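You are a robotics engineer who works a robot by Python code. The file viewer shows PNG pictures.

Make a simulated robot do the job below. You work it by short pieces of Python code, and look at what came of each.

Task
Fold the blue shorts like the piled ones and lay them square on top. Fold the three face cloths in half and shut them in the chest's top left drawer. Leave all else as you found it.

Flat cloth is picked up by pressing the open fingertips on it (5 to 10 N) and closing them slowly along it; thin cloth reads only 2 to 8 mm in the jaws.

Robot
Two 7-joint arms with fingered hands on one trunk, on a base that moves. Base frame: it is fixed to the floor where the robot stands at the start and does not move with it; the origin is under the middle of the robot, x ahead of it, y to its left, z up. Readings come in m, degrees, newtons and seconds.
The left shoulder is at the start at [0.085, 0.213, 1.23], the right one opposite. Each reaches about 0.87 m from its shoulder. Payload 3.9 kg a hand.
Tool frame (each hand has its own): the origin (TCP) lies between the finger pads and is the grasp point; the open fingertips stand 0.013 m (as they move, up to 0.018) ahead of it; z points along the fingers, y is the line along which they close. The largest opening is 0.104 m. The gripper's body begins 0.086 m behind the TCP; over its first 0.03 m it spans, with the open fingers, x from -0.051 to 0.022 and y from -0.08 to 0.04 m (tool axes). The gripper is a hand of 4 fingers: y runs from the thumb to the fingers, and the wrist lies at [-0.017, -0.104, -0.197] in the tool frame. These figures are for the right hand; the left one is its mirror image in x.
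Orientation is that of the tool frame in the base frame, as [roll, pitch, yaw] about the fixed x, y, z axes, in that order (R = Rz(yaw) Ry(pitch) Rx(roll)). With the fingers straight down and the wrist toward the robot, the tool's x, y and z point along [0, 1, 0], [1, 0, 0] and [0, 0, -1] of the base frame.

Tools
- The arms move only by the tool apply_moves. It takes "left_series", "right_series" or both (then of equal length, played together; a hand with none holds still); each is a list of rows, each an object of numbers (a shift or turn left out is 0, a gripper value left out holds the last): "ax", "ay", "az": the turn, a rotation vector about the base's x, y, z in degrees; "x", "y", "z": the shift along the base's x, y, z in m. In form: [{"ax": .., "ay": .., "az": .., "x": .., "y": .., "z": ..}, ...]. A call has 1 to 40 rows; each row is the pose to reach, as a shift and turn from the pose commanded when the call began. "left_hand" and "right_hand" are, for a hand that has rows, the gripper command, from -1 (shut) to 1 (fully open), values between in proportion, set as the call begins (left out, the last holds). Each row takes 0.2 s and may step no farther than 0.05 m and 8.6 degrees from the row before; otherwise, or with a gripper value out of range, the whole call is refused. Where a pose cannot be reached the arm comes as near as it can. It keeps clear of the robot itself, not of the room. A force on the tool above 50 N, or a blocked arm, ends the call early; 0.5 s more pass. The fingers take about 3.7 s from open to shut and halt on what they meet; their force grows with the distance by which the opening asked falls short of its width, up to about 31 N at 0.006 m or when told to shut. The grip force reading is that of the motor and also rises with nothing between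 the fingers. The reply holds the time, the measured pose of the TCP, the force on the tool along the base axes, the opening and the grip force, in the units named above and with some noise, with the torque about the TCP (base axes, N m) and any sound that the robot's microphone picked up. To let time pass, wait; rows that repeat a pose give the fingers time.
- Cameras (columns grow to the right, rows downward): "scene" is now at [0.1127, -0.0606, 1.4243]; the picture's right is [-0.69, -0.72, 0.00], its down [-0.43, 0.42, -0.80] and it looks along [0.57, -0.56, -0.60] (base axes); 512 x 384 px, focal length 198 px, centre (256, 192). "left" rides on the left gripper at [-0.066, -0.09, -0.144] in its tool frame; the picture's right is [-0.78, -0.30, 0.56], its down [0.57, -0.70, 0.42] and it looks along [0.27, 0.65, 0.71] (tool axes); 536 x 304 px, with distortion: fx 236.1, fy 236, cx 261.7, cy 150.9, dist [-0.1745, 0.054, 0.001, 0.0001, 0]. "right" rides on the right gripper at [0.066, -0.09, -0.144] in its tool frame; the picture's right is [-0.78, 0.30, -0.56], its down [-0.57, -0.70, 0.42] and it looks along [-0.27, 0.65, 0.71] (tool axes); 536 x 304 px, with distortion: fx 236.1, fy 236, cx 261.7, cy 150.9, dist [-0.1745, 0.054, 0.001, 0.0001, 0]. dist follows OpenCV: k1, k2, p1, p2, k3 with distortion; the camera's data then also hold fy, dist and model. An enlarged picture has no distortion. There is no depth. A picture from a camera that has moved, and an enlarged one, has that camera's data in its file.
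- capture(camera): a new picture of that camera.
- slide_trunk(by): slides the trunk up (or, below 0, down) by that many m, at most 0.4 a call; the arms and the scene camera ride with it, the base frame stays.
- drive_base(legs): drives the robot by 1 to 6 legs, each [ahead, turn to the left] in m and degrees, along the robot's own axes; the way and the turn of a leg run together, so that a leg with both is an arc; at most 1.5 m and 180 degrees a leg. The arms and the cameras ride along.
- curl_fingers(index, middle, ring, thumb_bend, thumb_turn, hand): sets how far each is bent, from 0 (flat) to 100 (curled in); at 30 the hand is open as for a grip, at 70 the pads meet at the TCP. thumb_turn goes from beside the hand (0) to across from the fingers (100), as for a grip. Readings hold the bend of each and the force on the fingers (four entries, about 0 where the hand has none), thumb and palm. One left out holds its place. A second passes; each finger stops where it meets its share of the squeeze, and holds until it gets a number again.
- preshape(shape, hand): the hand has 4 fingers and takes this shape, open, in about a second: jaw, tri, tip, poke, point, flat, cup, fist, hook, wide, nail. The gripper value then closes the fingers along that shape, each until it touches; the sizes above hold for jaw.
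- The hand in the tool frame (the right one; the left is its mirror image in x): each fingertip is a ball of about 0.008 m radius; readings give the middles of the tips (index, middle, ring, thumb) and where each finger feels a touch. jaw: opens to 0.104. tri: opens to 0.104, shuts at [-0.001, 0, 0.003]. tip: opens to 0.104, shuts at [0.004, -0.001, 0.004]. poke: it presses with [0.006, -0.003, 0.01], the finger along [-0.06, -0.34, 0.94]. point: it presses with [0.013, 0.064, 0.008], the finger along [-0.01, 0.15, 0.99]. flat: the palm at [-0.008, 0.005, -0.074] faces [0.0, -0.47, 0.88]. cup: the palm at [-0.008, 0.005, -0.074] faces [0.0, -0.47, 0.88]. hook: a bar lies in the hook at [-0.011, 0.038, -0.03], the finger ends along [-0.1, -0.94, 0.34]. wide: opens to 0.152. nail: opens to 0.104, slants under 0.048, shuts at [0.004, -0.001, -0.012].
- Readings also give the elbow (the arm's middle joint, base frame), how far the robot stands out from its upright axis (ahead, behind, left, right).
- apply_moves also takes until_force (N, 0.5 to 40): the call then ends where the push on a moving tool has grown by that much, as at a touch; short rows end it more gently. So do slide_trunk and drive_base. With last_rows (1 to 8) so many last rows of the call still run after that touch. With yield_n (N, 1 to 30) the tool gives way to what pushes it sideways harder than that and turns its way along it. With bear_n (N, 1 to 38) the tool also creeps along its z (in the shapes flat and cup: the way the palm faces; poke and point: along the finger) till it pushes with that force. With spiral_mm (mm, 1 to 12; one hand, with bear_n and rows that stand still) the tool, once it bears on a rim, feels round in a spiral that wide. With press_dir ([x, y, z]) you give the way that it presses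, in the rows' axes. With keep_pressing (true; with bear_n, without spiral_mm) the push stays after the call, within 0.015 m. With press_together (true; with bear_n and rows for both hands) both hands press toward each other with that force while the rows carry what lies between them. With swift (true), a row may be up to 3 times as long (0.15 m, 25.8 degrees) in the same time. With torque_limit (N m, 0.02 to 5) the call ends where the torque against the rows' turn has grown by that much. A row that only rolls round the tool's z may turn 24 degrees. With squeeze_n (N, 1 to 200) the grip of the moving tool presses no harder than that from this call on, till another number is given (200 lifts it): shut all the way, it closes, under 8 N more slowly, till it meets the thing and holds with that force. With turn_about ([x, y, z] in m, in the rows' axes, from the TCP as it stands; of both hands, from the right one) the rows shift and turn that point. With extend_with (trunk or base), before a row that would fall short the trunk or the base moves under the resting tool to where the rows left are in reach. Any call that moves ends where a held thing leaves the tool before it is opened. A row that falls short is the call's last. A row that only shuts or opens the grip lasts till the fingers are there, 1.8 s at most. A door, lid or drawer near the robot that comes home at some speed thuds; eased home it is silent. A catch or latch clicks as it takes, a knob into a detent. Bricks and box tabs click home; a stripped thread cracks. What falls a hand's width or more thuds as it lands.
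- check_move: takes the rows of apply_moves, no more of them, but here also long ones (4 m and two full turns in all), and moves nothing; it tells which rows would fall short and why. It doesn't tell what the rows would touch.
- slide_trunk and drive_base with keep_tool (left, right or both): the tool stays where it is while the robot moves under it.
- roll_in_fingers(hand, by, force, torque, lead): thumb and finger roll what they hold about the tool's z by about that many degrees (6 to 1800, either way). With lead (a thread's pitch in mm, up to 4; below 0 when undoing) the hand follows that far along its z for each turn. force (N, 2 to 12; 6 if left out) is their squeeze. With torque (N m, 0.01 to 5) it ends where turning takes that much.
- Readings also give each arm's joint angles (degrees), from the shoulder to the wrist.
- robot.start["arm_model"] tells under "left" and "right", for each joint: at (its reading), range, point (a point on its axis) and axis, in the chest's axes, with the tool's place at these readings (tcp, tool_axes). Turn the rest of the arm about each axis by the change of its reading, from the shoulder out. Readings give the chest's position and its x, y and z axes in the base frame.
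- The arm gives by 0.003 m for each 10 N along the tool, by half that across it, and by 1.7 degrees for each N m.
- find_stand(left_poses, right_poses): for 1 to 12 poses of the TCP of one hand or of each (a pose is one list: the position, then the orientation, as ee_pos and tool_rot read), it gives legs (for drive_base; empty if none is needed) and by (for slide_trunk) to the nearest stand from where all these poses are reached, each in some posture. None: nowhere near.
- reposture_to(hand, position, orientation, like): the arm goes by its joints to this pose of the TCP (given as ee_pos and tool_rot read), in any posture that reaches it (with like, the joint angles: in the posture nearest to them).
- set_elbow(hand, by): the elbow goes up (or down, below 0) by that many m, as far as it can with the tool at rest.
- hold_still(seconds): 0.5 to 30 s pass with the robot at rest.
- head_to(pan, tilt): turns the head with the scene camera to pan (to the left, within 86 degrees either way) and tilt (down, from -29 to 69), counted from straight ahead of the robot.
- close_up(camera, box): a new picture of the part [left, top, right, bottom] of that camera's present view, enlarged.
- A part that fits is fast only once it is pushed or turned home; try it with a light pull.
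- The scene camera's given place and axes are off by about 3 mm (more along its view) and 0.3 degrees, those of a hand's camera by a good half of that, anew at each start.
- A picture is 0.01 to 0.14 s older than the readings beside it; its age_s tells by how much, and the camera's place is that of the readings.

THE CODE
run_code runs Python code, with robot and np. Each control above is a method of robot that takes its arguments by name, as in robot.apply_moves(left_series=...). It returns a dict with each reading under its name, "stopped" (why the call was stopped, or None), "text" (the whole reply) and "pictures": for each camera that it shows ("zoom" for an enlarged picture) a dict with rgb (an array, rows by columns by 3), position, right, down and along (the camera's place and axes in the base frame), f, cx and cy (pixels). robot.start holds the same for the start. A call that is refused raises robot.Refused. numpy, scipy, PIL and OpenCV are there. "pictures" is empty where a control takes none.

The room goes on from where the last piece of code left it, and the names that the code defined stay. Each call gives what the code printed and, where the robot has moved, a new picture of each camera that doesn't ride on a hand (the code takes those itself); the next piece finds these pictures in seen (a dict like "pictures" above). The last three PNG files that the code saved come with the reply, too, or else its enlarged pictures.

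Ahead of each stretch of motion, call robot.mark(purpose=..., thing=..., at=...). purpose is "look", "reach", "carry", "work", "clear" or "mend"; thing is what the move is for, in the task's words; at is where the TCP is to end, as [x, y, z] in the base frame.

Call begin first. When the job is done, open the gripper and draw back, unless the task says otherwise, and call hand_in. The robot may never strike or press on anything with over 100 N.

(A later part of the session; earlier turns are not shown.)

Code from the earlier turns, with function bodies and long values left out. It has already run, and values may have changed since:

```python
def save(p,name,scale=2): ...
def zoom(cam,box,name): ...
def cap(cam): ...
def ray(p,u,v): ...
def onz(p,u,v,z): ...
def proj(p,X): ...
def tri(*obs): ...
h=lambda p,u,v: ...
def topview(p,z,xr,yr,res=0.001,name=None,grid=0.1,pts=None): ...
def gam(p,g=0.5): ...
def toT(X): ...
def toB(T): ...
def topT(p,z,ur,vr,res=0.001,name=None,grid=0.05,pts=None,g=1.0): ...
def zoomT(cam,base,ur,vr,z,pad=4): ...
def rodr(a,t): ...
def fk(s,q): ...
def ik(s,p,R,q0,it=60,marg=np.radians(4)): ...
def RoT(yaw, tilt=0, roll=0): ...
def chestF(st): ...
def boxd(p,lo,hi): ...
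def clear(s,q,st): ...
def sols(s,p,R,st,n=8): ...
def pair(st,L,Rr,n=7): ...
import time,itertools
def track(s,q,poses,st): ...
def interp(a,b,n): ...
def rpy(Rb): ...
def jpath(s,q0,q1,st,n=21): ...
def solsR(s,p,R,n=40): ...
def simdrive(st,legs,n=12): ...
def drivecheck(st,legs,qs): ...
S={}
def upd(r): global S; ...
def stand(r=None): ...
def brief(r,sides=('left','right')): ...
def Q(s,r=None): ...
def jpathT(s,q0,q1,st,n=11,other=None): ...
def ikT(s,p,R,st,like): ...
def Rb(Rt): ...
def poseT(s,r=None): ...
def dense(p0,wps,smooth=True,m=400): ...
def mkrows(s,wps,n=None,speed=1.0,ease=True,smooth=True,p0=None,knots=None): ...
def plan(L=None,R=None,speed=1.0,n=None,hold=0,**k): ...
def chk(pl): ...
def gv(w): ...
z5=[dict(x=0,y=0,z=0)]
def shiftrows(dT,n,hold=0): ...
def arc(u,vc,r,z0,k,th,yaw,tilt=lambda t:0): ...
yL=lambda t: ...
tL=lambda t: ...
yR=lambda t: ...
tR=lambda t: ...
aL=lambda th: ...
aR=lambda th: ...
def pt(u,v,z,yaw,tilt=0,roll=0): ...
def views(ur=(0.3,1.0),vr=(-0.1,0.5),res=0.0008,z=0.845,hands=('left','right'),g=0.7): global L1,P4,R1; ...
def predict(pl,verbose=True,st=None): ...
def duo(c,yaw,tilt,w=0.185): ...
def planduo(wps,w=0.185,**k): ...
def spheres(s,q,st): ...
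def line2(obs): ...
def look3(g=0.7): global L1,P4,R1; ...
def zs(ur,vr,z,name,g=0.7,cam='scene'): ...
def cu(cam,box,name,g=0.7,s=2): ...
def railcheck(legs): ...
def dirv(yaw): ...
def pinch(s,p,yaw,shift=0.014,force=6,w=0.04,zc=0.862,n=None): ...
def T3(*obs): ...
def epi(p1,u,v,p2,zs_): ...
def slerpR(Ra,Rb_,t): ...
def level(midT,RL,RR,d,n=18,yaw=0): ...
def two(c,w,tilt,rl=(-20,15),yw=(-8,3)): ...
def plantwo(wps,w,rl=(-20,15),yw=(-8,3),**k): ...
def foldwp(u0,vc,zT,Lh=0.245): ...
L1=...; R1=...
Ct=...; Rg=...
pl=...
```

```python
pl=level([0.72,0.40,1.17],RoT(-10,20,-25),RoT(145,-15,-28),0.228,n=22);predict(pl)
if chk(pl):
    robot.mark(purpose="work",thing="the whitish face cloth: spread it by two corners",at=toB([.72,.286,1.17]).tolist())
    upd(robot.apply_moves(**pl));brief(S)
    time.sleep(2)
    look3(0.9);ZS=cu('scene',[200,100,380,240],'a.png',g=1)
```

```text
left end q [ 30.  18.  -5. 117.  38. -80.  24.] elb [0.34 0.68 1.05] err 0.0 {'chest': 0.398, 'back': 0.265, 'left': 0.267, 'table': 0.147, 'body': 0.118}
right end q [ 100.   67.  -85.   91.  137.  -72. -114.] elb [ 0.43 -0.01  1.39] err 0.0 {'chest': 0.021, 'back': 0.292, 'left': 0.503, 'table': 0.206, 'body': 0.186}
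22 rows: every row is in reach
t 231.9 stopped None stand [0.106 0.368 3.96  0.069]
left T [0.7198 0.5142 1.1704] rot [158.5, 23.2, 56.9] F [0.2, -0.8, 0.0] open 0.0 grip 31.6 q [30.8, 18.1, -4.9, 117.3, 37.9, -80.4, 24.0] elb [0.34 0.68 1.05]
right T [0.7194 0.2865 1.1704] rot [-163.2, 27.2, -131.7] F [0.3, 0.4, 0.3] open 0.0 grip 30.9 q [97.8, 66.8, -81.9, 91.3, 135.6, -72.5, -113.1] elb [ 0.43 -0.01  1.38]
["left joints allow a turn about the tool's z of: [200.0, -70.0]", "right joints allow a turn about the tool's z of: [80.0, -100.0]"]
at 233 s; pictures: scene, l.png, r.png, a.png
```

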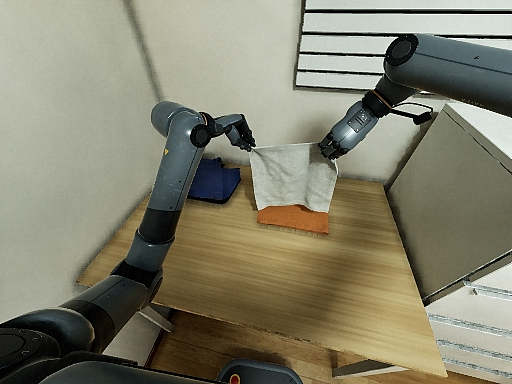

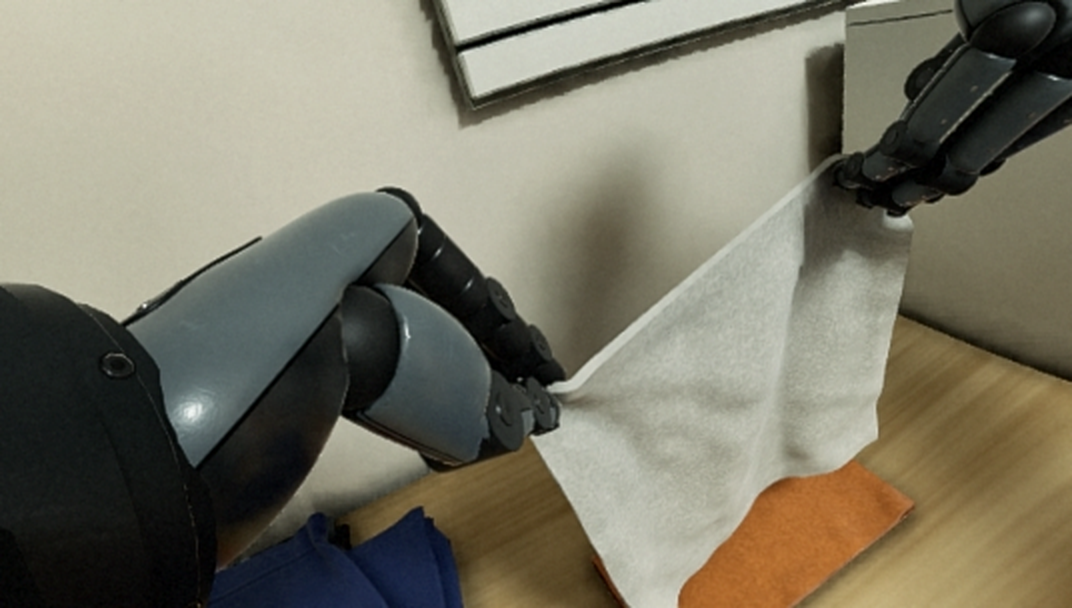

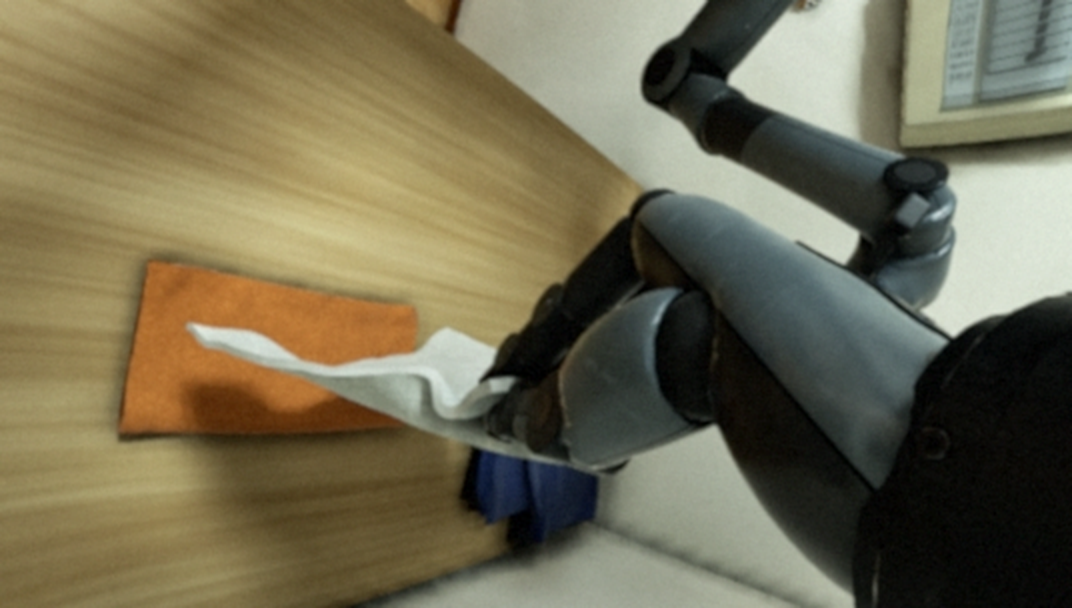

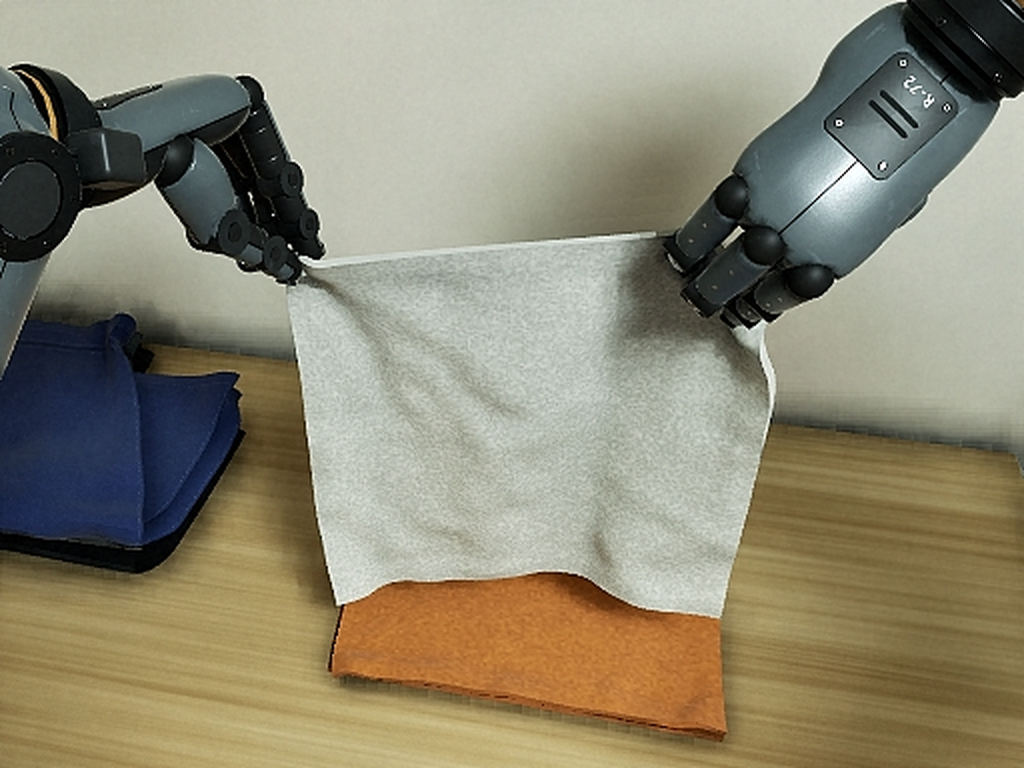

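```python
print('BR',T3((ZS,722,618),(R1,188,326),(L1,877,437)))
print('BL',T3((ZS,337,604),(R1,447,327)))
print('ring top',T3((ZS,660,234),(L1,835,157)))
print('mid bulge',T3((ZS,560,573),(L1,775,484)))
RLw=lambda t:RoT(-8,t,-20)
RRw=RoT(148,-18,-22)
def pw(u,z,t,vl=0.470,vr=0.238,du=-0.012,dz=-0.008,RR=None):
    return ([u,vl,z],RLw(t)),([u+du,vr,z+dz],RRw if RR is None else RR)
def planp(ps,**k):return plan(L=[p[0] for p in ps],R=[p[1] for p in ps],**k)
ps=[pw(0.665,1.125,16),pw(0.715,1.085,13),pw(0.775,1.045,10),pw(0.835,1.005,10),pw(0.81,0.955,14),pw(0.76,0.918,22),pw(0.71,0.882,27)]
pl=planp(ps,n=26);tr=predict(pl);chk(pl)
for t in tr['right'][::3]:print(t[3][4].round(2),t[3][9].round(2),round(t[2]['chest'],3),np.degrees(t[0]).round())
```

```text
BR (array([0.736 , 0.2283, 0.918 ]), [0.0029, 0.0044, 0.0047])
BL (array([0.7023, 0.4766, 0.9061]), [0.0045, 0.0045])
ring top (array([0.7357, 0.3247, 1.1978]), [0.0019, 0.0019])
mid bulge (array([0.7638, 0.332 , 0.91  ]), [0.0004, 0.0004])
left end q [  4.  12. -24.  99.  17. -31.  14.] elb [0.21 0.64 0.98] err 0.0 {'chest': 0.517, 'back': 0.175, 'left': 0.269, 'table': 0.087, 'body': 0.048}
right end q [  76.   57.  -96.   89.  121.  -50. -125.] elb [ 0.45 -0.    1.27] err 0.0 {'chest': 0.029, 'back': 0.185, 'left': 0.68, 'table': 0.142, 'body': 0.215}
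26 rows: every row is in reach
[ 0.42 -0.02  1.38] [0.7  0.19 1.37] 0.115 [  98.   70.  -82.   96.  135.  -71. -112.]
[ 0.39 -0.05  1.38] [0.67 0.17 1.35] 0.126 [  97.   78.  -85.  108.  133.  -70. -111.]
[ 0.39 -0.05  1.38] [0.66 0.17 1.32] 0.121 [  96.   78.  -87.  110.  130.  -68. -111.]
[ 0.43 -0.02  1.35] [0.72 0.17 1.28] 0.087 [  91.   68.  -88.   95.  128.  -68. -118.]
[0.47 0.02 1.32] [0.78 0.17 1.24] 0.069 [  87.   56.  -87.   76.  128.  -71. -126.]
[0.49 0.09 1.28] [0.83 0.17 1.21] 0.099 [  84.   40.  -85.   49.  127.  -77. -136.]
[0.48 0.05 1.27] [0.79 0.17 1.15] 0.066 [  79.   46.  -88.   62.  126.  -67. -133.]
[0.47 0.02 1.27] [0.75 0.17 1.12] 0.04 [  78.   53.  -92.   78.  124.  -58. -129.]
[0.46 0.   1.27] [0.71 0.17 1.09] 0.03 [  76.   57.  -95.   87.  122.  -52. -126.]
at 233 s; pictures: scene
```

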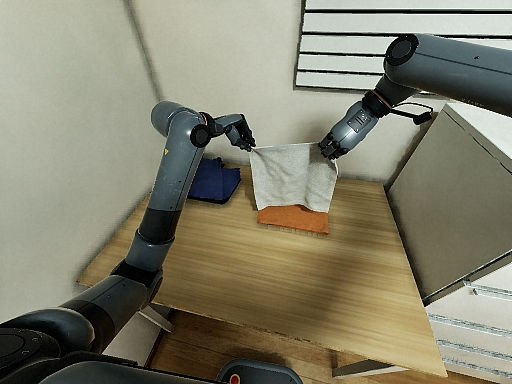

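```python
kw=dict(vl=0.474,vr=0.246,du=-0.015,dz=-0.014)
ps=[pw(0.655,1.132,16,**kw),pw(0.705,1.093,13,**kw),pw(0.77,1.05,10,**kw),pw(0.84,1.005,10,**kw)]
pl=planp(ps,n=15);tr=predict(pl)
if chk(pl):
    robot.mark(purpose="work",thing="the whitish face cloth: fold it in half on the orange one",at=toB([0.70,0.245,0.876]).tolist())
    upd(robot.apply_moves(**pl));brief(S)
    Z=views((0.6,0.95),(0.15,0.56),0.0005,0.852,g=1)
```

```text
left end q [ 42.  13. -18.  76.  32. -60.  20.] elb [0.39 0.64 1.08] err 0.0 {'chest': 0.521, 'back': 0.168, 'left': 0.269, 'table': 0.126, 'body': 0.09}
right end q [  84.   38.  -85.   47.  127.  -77. -136.] elb [0.5  0.09 1.28] err 0.0 {'chest': 0.069, 'back': 0.183, 'left': 0.68, 'table': 0.259, 'body': 0.213}
15 rows: every row is in reach
t 237.0 stopped None stand [0.106 0.368 3.96  0.07 ]
left T [0.84   0.4738 1.0048] rot [169.0, 19.9, 63.4] F [0.3, -0.2, 0.2] open 0.0 grip 30.7 q [41.9, 13.0, -17.7, 75.8, 32.2, -59.0, 19.4] elb [0.38 0.64 1.08]
right T [0.8251 0.2457 0.9919] rot [-160.8, 21.0, -129.0] F [-0.2, 0.4, 0.4] open 0.0 grip 31.0 q [83.6, 37.9, -84.6, 45.7, 126.9, -77.5, -136.7] elb [0.5  0.1  1.28]
["left joints allow a turn about the tool's z of: [60.0, -90.0]", "right joints allow a turn about the tool's z of: [120.0, -70.0]"]
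at 237 s; pictures: scene, l.png, r.png, t.png
```

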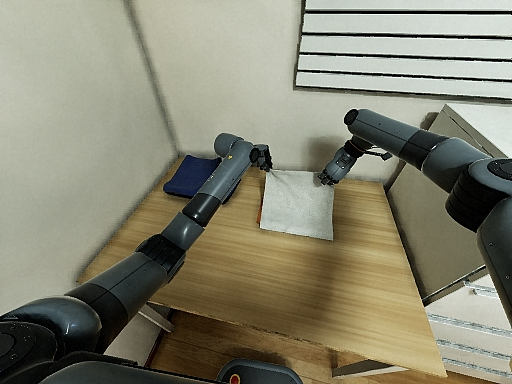

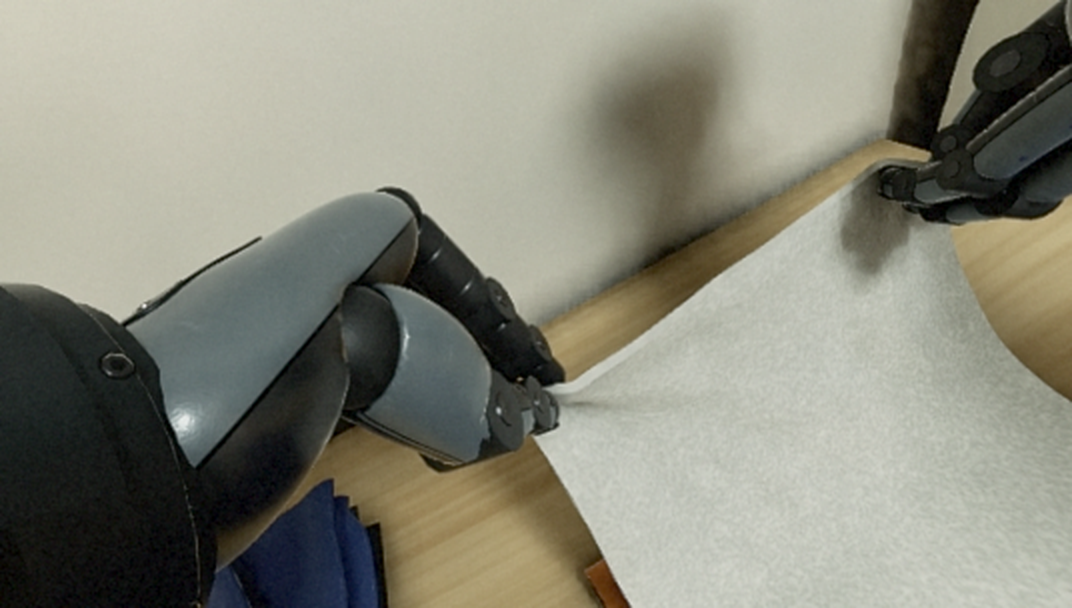

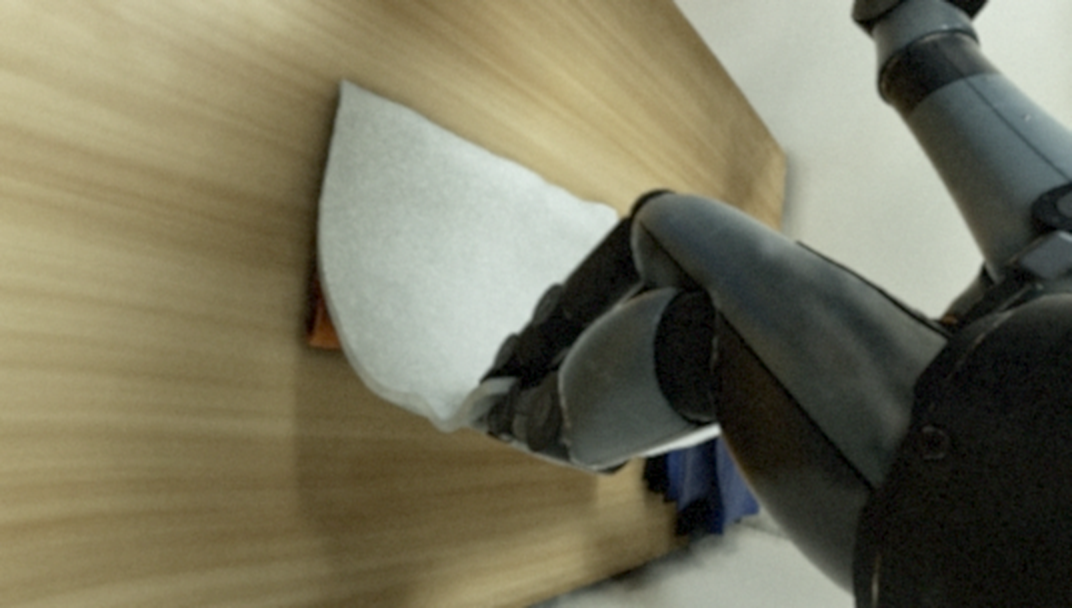

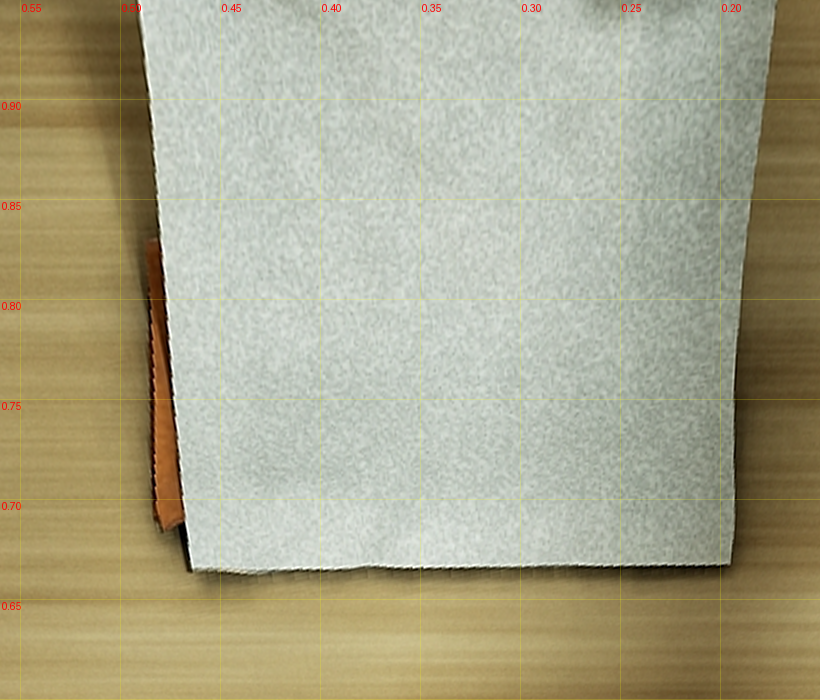

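```python
kw=dict(vl=0.488,vr=0.260,du=-0.018,dz=-0.012)
for RR in (RRw,RoT(144,-16,-28),RoT(140,-15,-33)):
    pl=planp([pw(0.872,0.997,11,RR=RR,**kw)],n=3)
    if chk(pl):
        upd(robot.apply_moves(**pl));brief(S)
        Z=views((0.6,0.95),(0.15,0.56),0.0005,0.852,g=1,hands=('right',))
        break
```

```text
3 rows: right hand would fall short: row 3 (row 3: the arm is stretched; short by 0.011 m and 0.0 degrees; no clear posture reaches the last pose from here; it does with the base 0.1 m ahead and 0.0 to the left; it does with the tool turned by [-18.0, -22.0, -11.0] degrees about the base axes; with extend_with the robot looks for a place from which the rows are in reach)
3 rows: every row is in reach
t 238.9 stopped None stand [0.107 0.367 3.961 0.07 ]
left T [0.8721 0.4877 0.997 ] rot [168.5, 19.6, 64.2] F [0.0, -1.5, -0.3] open 0.0 grip 31.5 q [47.3, 13.0, -17.1, 65.0, 35.1, -54.2, 15.8] elb [0.4  0.63 1.1 ]
right T [0.8525 0.2589 0.9834] rot [-161.8, 26.6, -132.2] F [0.4, 1.2, 0.4] open 0.0 grip 31.1 q [78.9, 19.4, -42.1, 15.4, 90.7, -87.0, -146.3] elb [0.5  0.17 1.25]
["left joints allow a turn about the tool's z of: [40.0, -80.0]", "right joints allow a turn about the tool's z of: [10.0, 0.0]"]
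at 240 s; pictures: scene, r.png, t.png
```

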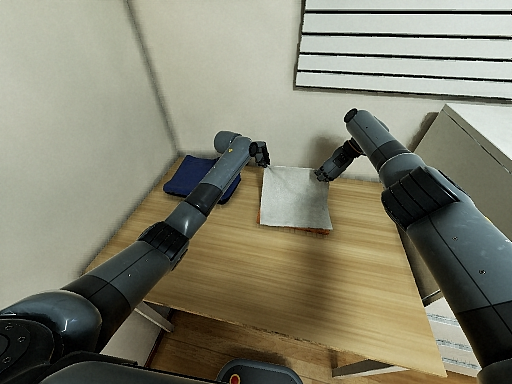

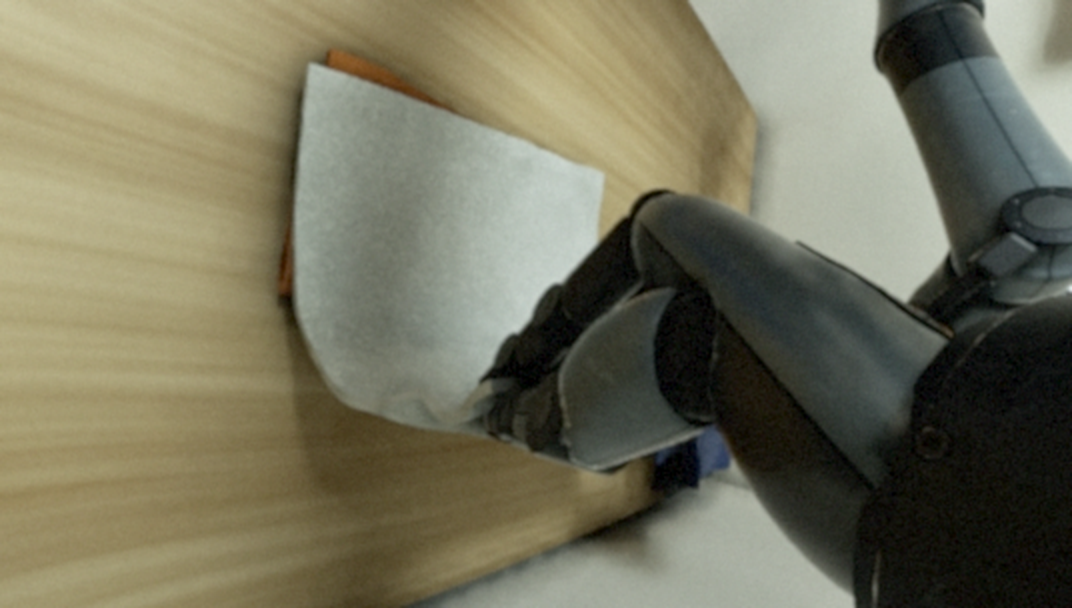

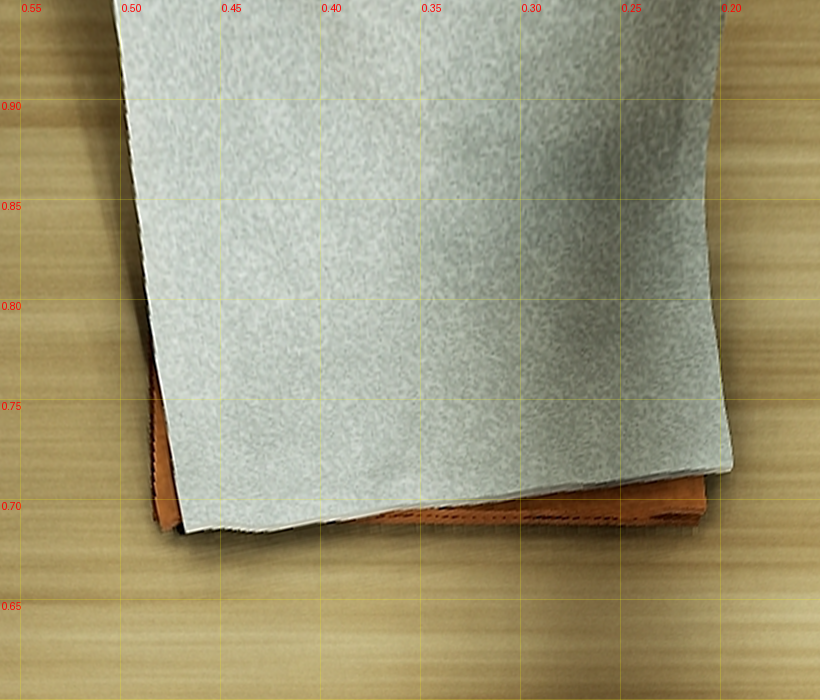

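```python
L=[pt(.83,.475,.968,-4,13,-20),pt(.785,.465,.945,-3,17,-20),pt(.74,.458,.913,-2,22,-20),pt(.70,.453,.880,-2,26,-20)]
R=[pt(.835,.247,.96,146,-17,-26),pt(.80,.235,.94,150,-18,-22),pt(.76,.226,.91,154,-19,-19),pt(.722,.220,.879,157,-20,-16)]
pl=plan(L=L,R=R,n=13,knots=[0.22,0.48,0.74,1]);tr=predict(pl);chk(pl)
for t in tr['right'][::2]:print(t[3][4].round(2),t[3][9].round(2),round(t[2]['chest'],3),np.degrees(t[0]).round())
```

```text
left end q [  1.   6. -26.  99.  -0. -31.  26.] elb [0.19 0.62 0.98] err 0.0 {'chest': 0.488, 'back': 0.147, 'left': 0.311, 'table': 0.087, 'body': 0.018}
right end q [  76.   15. -119.    7.  160.  -89. -157.] elb [0.49 0.19 1.19] err 0.06 {'chest': 0.134, 'back': 0.167, 'left': 0.701, 'table': 0.133, 'body': 0.175}
13 rows: every row is in reach
[0.5  0.18 1.25] [0.84 0.17 1.18] 0.163 [  80.   18.  -42.   12.   91.  -87. -148.]
[0.5  0.19 1.25] [0.84 0.16 1.17] 0.158 [  81.   16.  -46.    7.   93.  -87. -152.]
[0.5  0.19 1.23] [0.84 0.16 1.16] 0.153 [  83.   16. -115.    7.  160.  -86. -156.]
[0.49 0.19 1.22] [0.83 0.16 1.14] 0.151 [  82.   16. -117.    7.  160.  -89. -157.]
[0.49 0.19 1.21] [0.83 0.16 1.11] 0.148 [  80.   15. -119.    7.  160.  -89. -157.]
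[0.49 0.19 1.2 ] [0.82 0.16 1.09] 0.14 [  78.   15. -119.    7.  160.  -89. -157.]
[0.49 0.19 1.19] [0.81 0.15 1.07] 0.134 [  76.   15. -119.    7.  160.  -89. -157.]
at 240 s; pictures: scene
```

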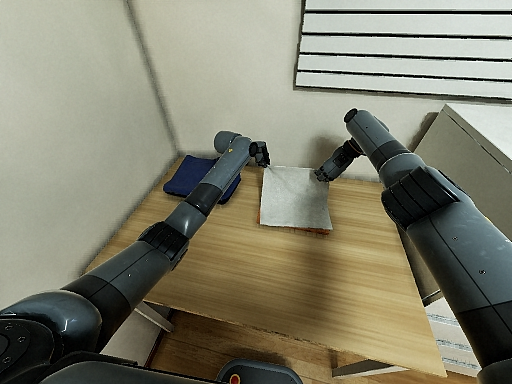

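```python
pl=plan(L=L[:2],R=R[:2],n=6)
if chk(pl):
    upd(robot.apply_moves(**pl));brief(S)
    pl=plan(L=L[2:],R=R[2:],n=7);tr=predict(pl)
    for t in tr['right'][::2]:print(t[3][4].round(2),t[3][9].round(2),round(t[2]['chest'],3),np.degrees(t[0]).round())
```

```text
6 rows: every row is in reach
t 241.2 stopped None stand [0.106 0.367 3.96  0.069]
left T [0.7847 0.4648 0.9457] rot [162.0, 19.0, 66.2] F [0.3, -1.8, 0.0] open 0.0 grip 30.7 q [24.0, 12.7, -23.9, 89.8, 16.2, -48.2, 29.6] elb [0.31 0.65 1.02]
right T [0.8017 0.2354 0.9418] rot [-160.8, 21.1, -127.5] F [0.1, 1.8, 0.5] open 0.0 grip 31.0 q [60.4, 35.7, -45.8, 56.9, 90.5, -86.9, -131.2] elb [0.47 0.07 1.18]
["left joints allow a turn about the tool's z of: [110.0, -60.0]", "right joints allow a turn about the tool's z of: [170.0, -80.0]"]
left end q [  2.   9. -27.  98.  -1. -30.  31.] elb [0.19 0.63 0.98] err 0.0 {'chest': 0.488, 'back': 0.241, 'left': 0.3, 'table': 0.087, 'body': 0.027}
right end q [  48.   44.  -50.   80.   86.  -84. -125.] elb [0.43 0.01 1.15] err 0.0 {'chest': 0.05, 'back': 0.211, 'left': 0.722, 'table': 0.15, 'body': 0.205}
[0.46 0.06 1.18] [0.8  0.16 1.15] 0.071 [  59.   37.  -46.   60.   90.  -87. -130.]
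[0.45 0.04 1.17] [0.78 0.17 1.13] 0.058 [  54.   40.  -47.   68.   89.  -86. -129.]
[0.44 0.02 1.15] [0.75 0.17 1.11] 0.051 [  50.   43.  -48.   76.   87.  -85. -127.]
[0.43 0.01 1.15] [0.74 0.17 1.1 ] 0.05 [  48.   44.  -50.   80.   86.  -84. -125.]
at 241 s; pictures: scene
```

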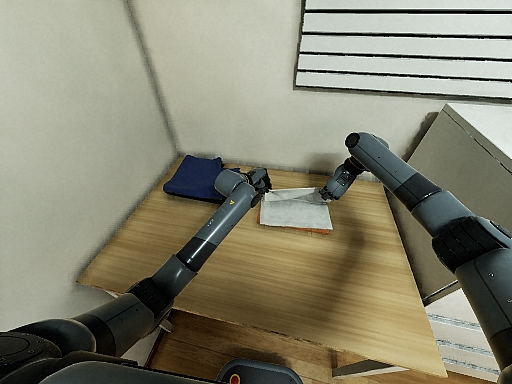

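```python
L[3]=pt(.70,.452,.880,-2,26,-20);R[3]=pt(.722,.222,.879,157,-20,-16)
pl=plan(L=L[2:],R=R[2:],n=7)
if chk(pl):
    upd(robot.apply_moves(**pl));brief(S)
    Z=views((0.6,0.95),(0.12,0.56),0.0005,0.856,g=1)
```

```text
7 rows: every row is in reach
t 245.6 stopped None stand [0.106 0.368 3.96  0.069]
left T [0.7002 0.4532 0.8793] rot [152.6, 17.8, 64.8] F [0.5, -1.2, 0.2] open 0.0 grip 30.9 q [3.5, 13.5, -31.1, 97.7, -5.4, -29.3, 40.2] elb [0.2  0.65 0.98]
right T [0.7221 0.2232 0.8782] rot [-159.2, 14.7, -121.5] F [0.0, 1.2, 0.3] open 0.0 grip 30.6 q [47.5, 43.8, -49.5, 80.3, 85.1, -84.3, -124.8] elb [0.43 0.01 1.15]
["left joints allow a turn about the tool's z of: [330.0, -20.0]", "right joints allow a turn about the tool's z of: [160.0, -150.0]"]
at 246 s; pictures: scene, l.png, r.png, t.png
```

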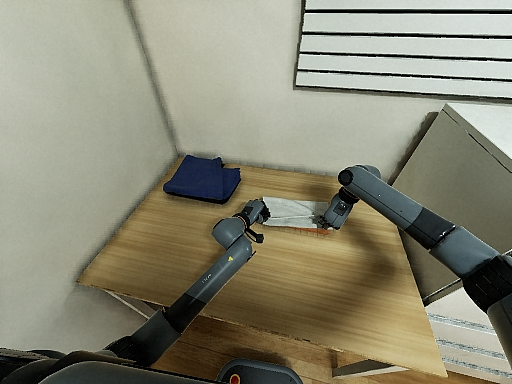

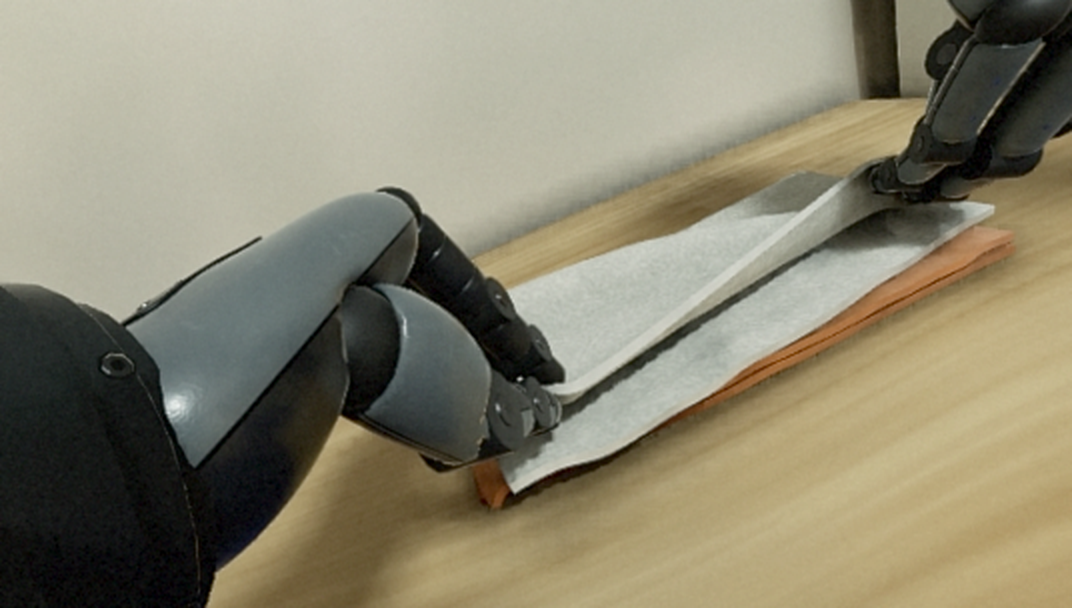

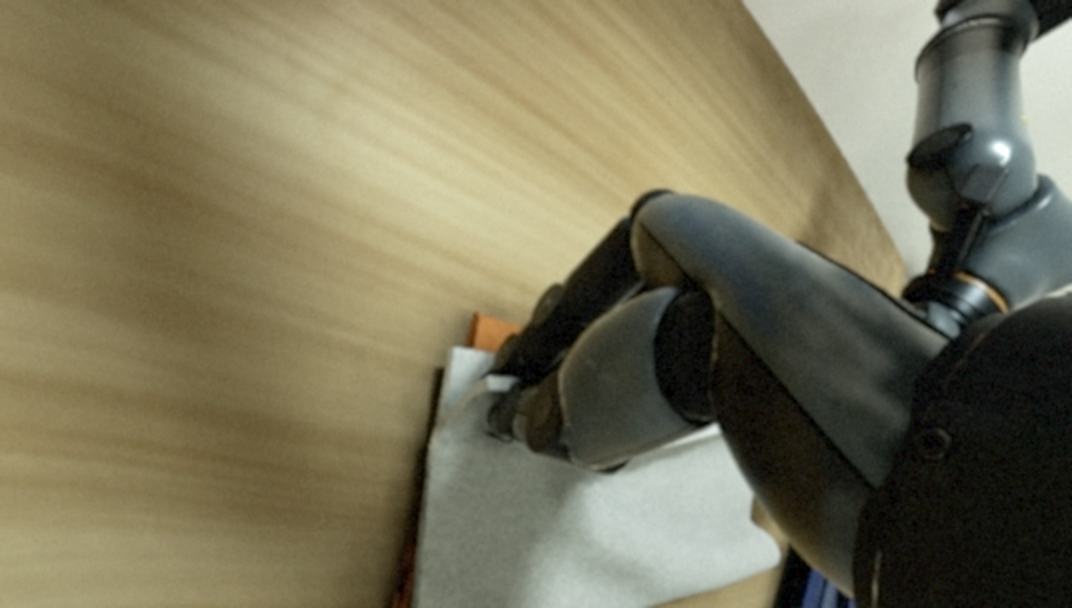

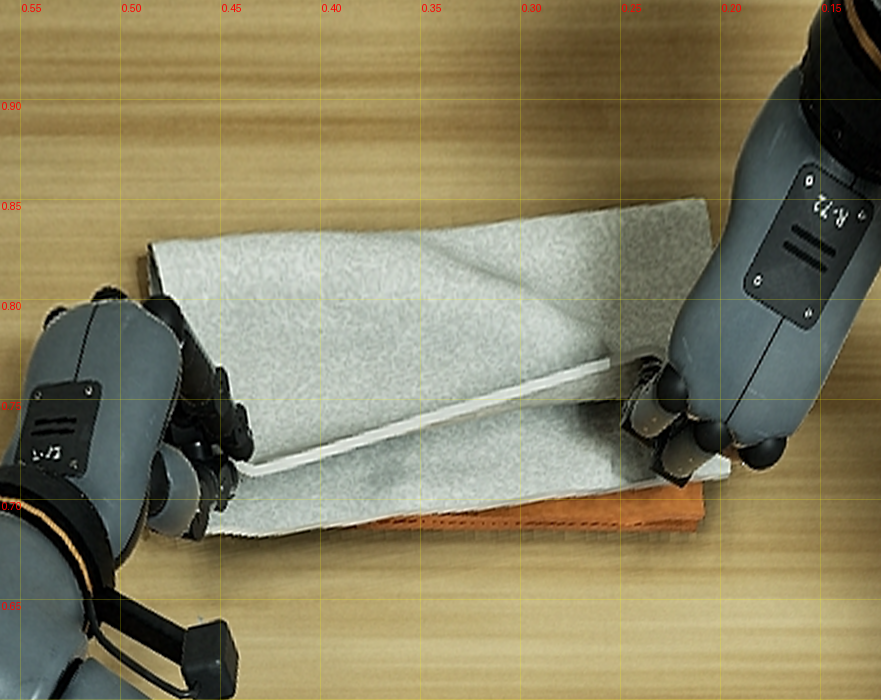

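```python
robot.mark(purpose="clear",thing="the whitish face cloth",at=toB([0.66,0.25,0.98]).tolist())
upd(robot.apply_moves(**plan(L=[pt(.695,.452,.879,-2,26,-20)],R=[pt(.716,.220,.877,157,-16,-15)],n=1)))
pl=plan(L=[pt(.673,.452,.882,-2,26,-20)],R=[pt(.700,.222,.878,155,-7,-15)],n=7,ease=False)
upd(robot.apply_moves(**pl,left_hand=gv(0.036),right_hand=gv(0.028)))
pl=plan(L=[pt(.655,.47,.92,-2,22,-18),pt(.64,.55,1.0,0,12,-8)],R=[pt(.675,.232,.882,150,-5,-15),pt(.66,.26,.93,135,-3,-12),pt(.65,.29,1.0,115,0,-8)],n=9);tr=predict(pl)
if chk(pl):
    upd(robot.apply_moves(**pl));brief(S)
    Z=views((0.6,0.95),(0.12,0.56),0.0005,0.856,g=1)
```

```text
left end q [  7.  28. -24. 127.   9. -73.  38.] elb [0.21 0.72 1.01] err 0.0 {'chest': 0.491, 'back': 0.354, 'left': 0.222, 'table': 0.101, 'body': 0.041}
right end q [ 45.  53. -38. 103.  99. -79. -66.] elb [ 0.41 -0.03  1.16] err 0.0 {'chest': 0.045, 'back': 0.272, 'left': 0.659, 'table': 0.144, 'body': 0.208}
9 rows: every row is in reach
t 251.2 stopped None stand [0.106 0.368 3.96  0.069]
left T [0.6394 0.5501 1.0007] rot [167.8, 8.2, 73.6] F [0.3, -0.4, 0.4] open 0.0368 grip 0.1 q [6.2, 27.6, -23.4, 127.5, 9.5, -73.0, 36.8] elb [0.21 0.72 1.01]
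right T [0.6505 0.2896 1.0003] rot [179.9, 8.2, -169.0] F [-0.2, -0.2, 0.2] open 0.0288 grip 0.0 q [44.7, 52.7, -38.6, 103.0, 99.5, -78.9, -66.4] elb [ 0.41 -0.03  1.17]
["left joints allow a turn about the tool's z of: [240.0, -80.0]", "right joints allow a turn about the tool's z of: [160.0, -130.0]"]
at 251 s; pictures: scene, l.png, r.png, t.png
```

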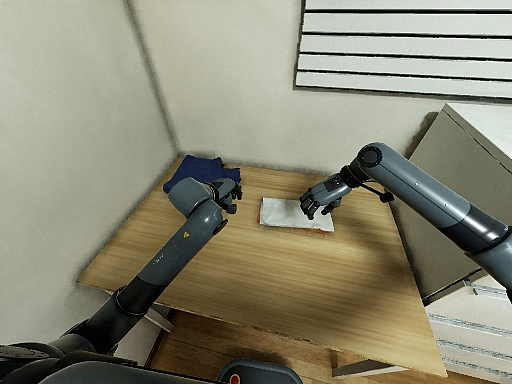

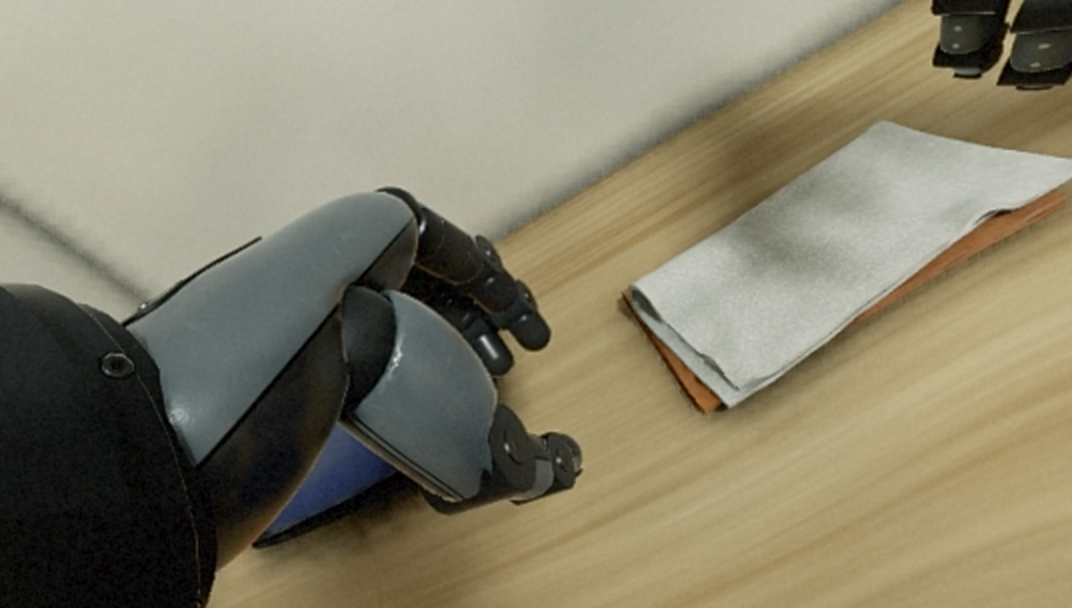

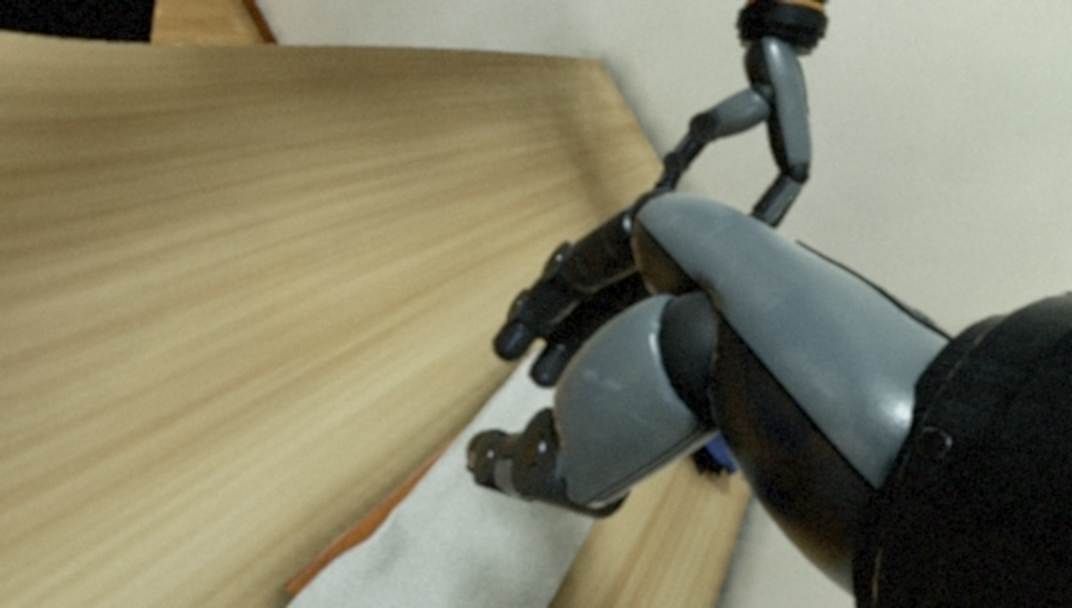

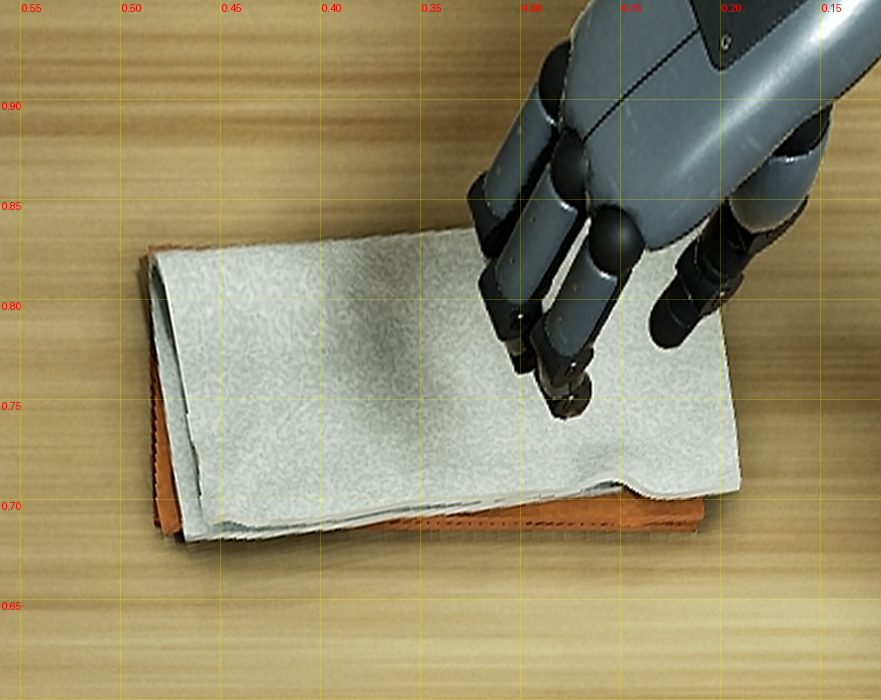

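```python
robot.mark(purpose="look",thing="the third face cloth",at=S['right_ee_pos'])
upd(robot.head_to(pan=85,tilt=25));PL=cap('scene');save(PL,'a.png')
upd(robot.head_to(pan=-85,tilt=25));PR=cap('scene');save(PR,'b.png')
```

```text
at 256 s; pictures: scene, a.png, b.png
```

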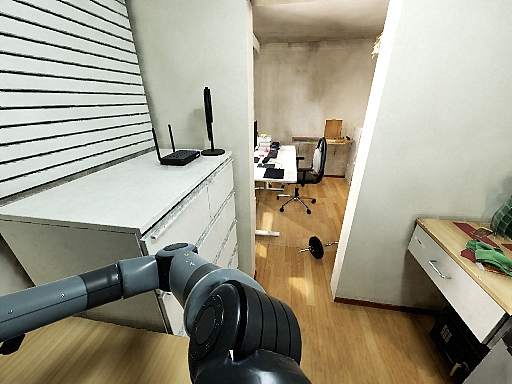

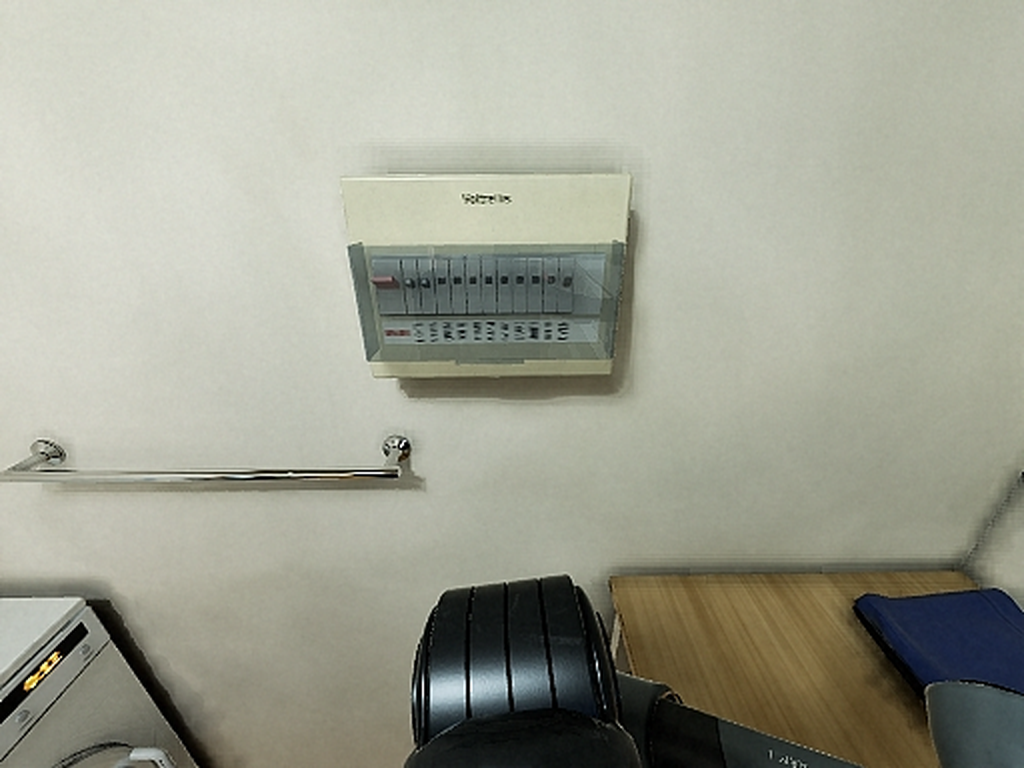

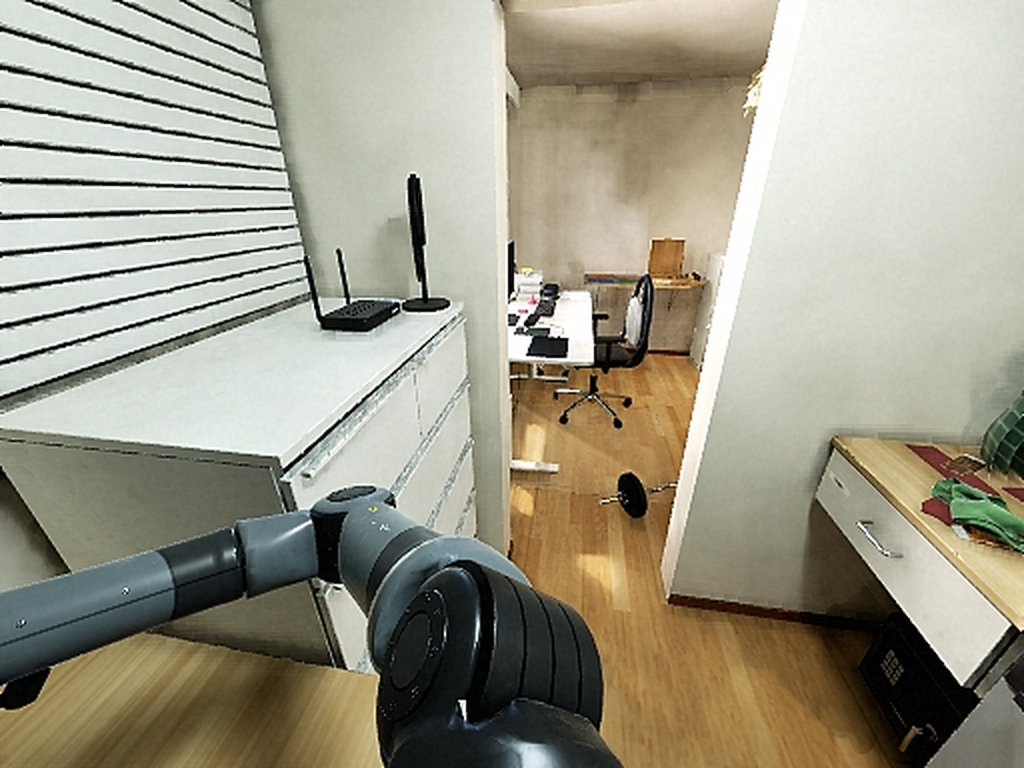

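```python
ZG=cu('scene',[425,205,512,300],'z1.png',g=0.9)
ZG2=cu('scene',[370,180,512,384],'z2.png',g=0.9)
```

```text
at 256 s; pictures: z1.png, z2.png
```

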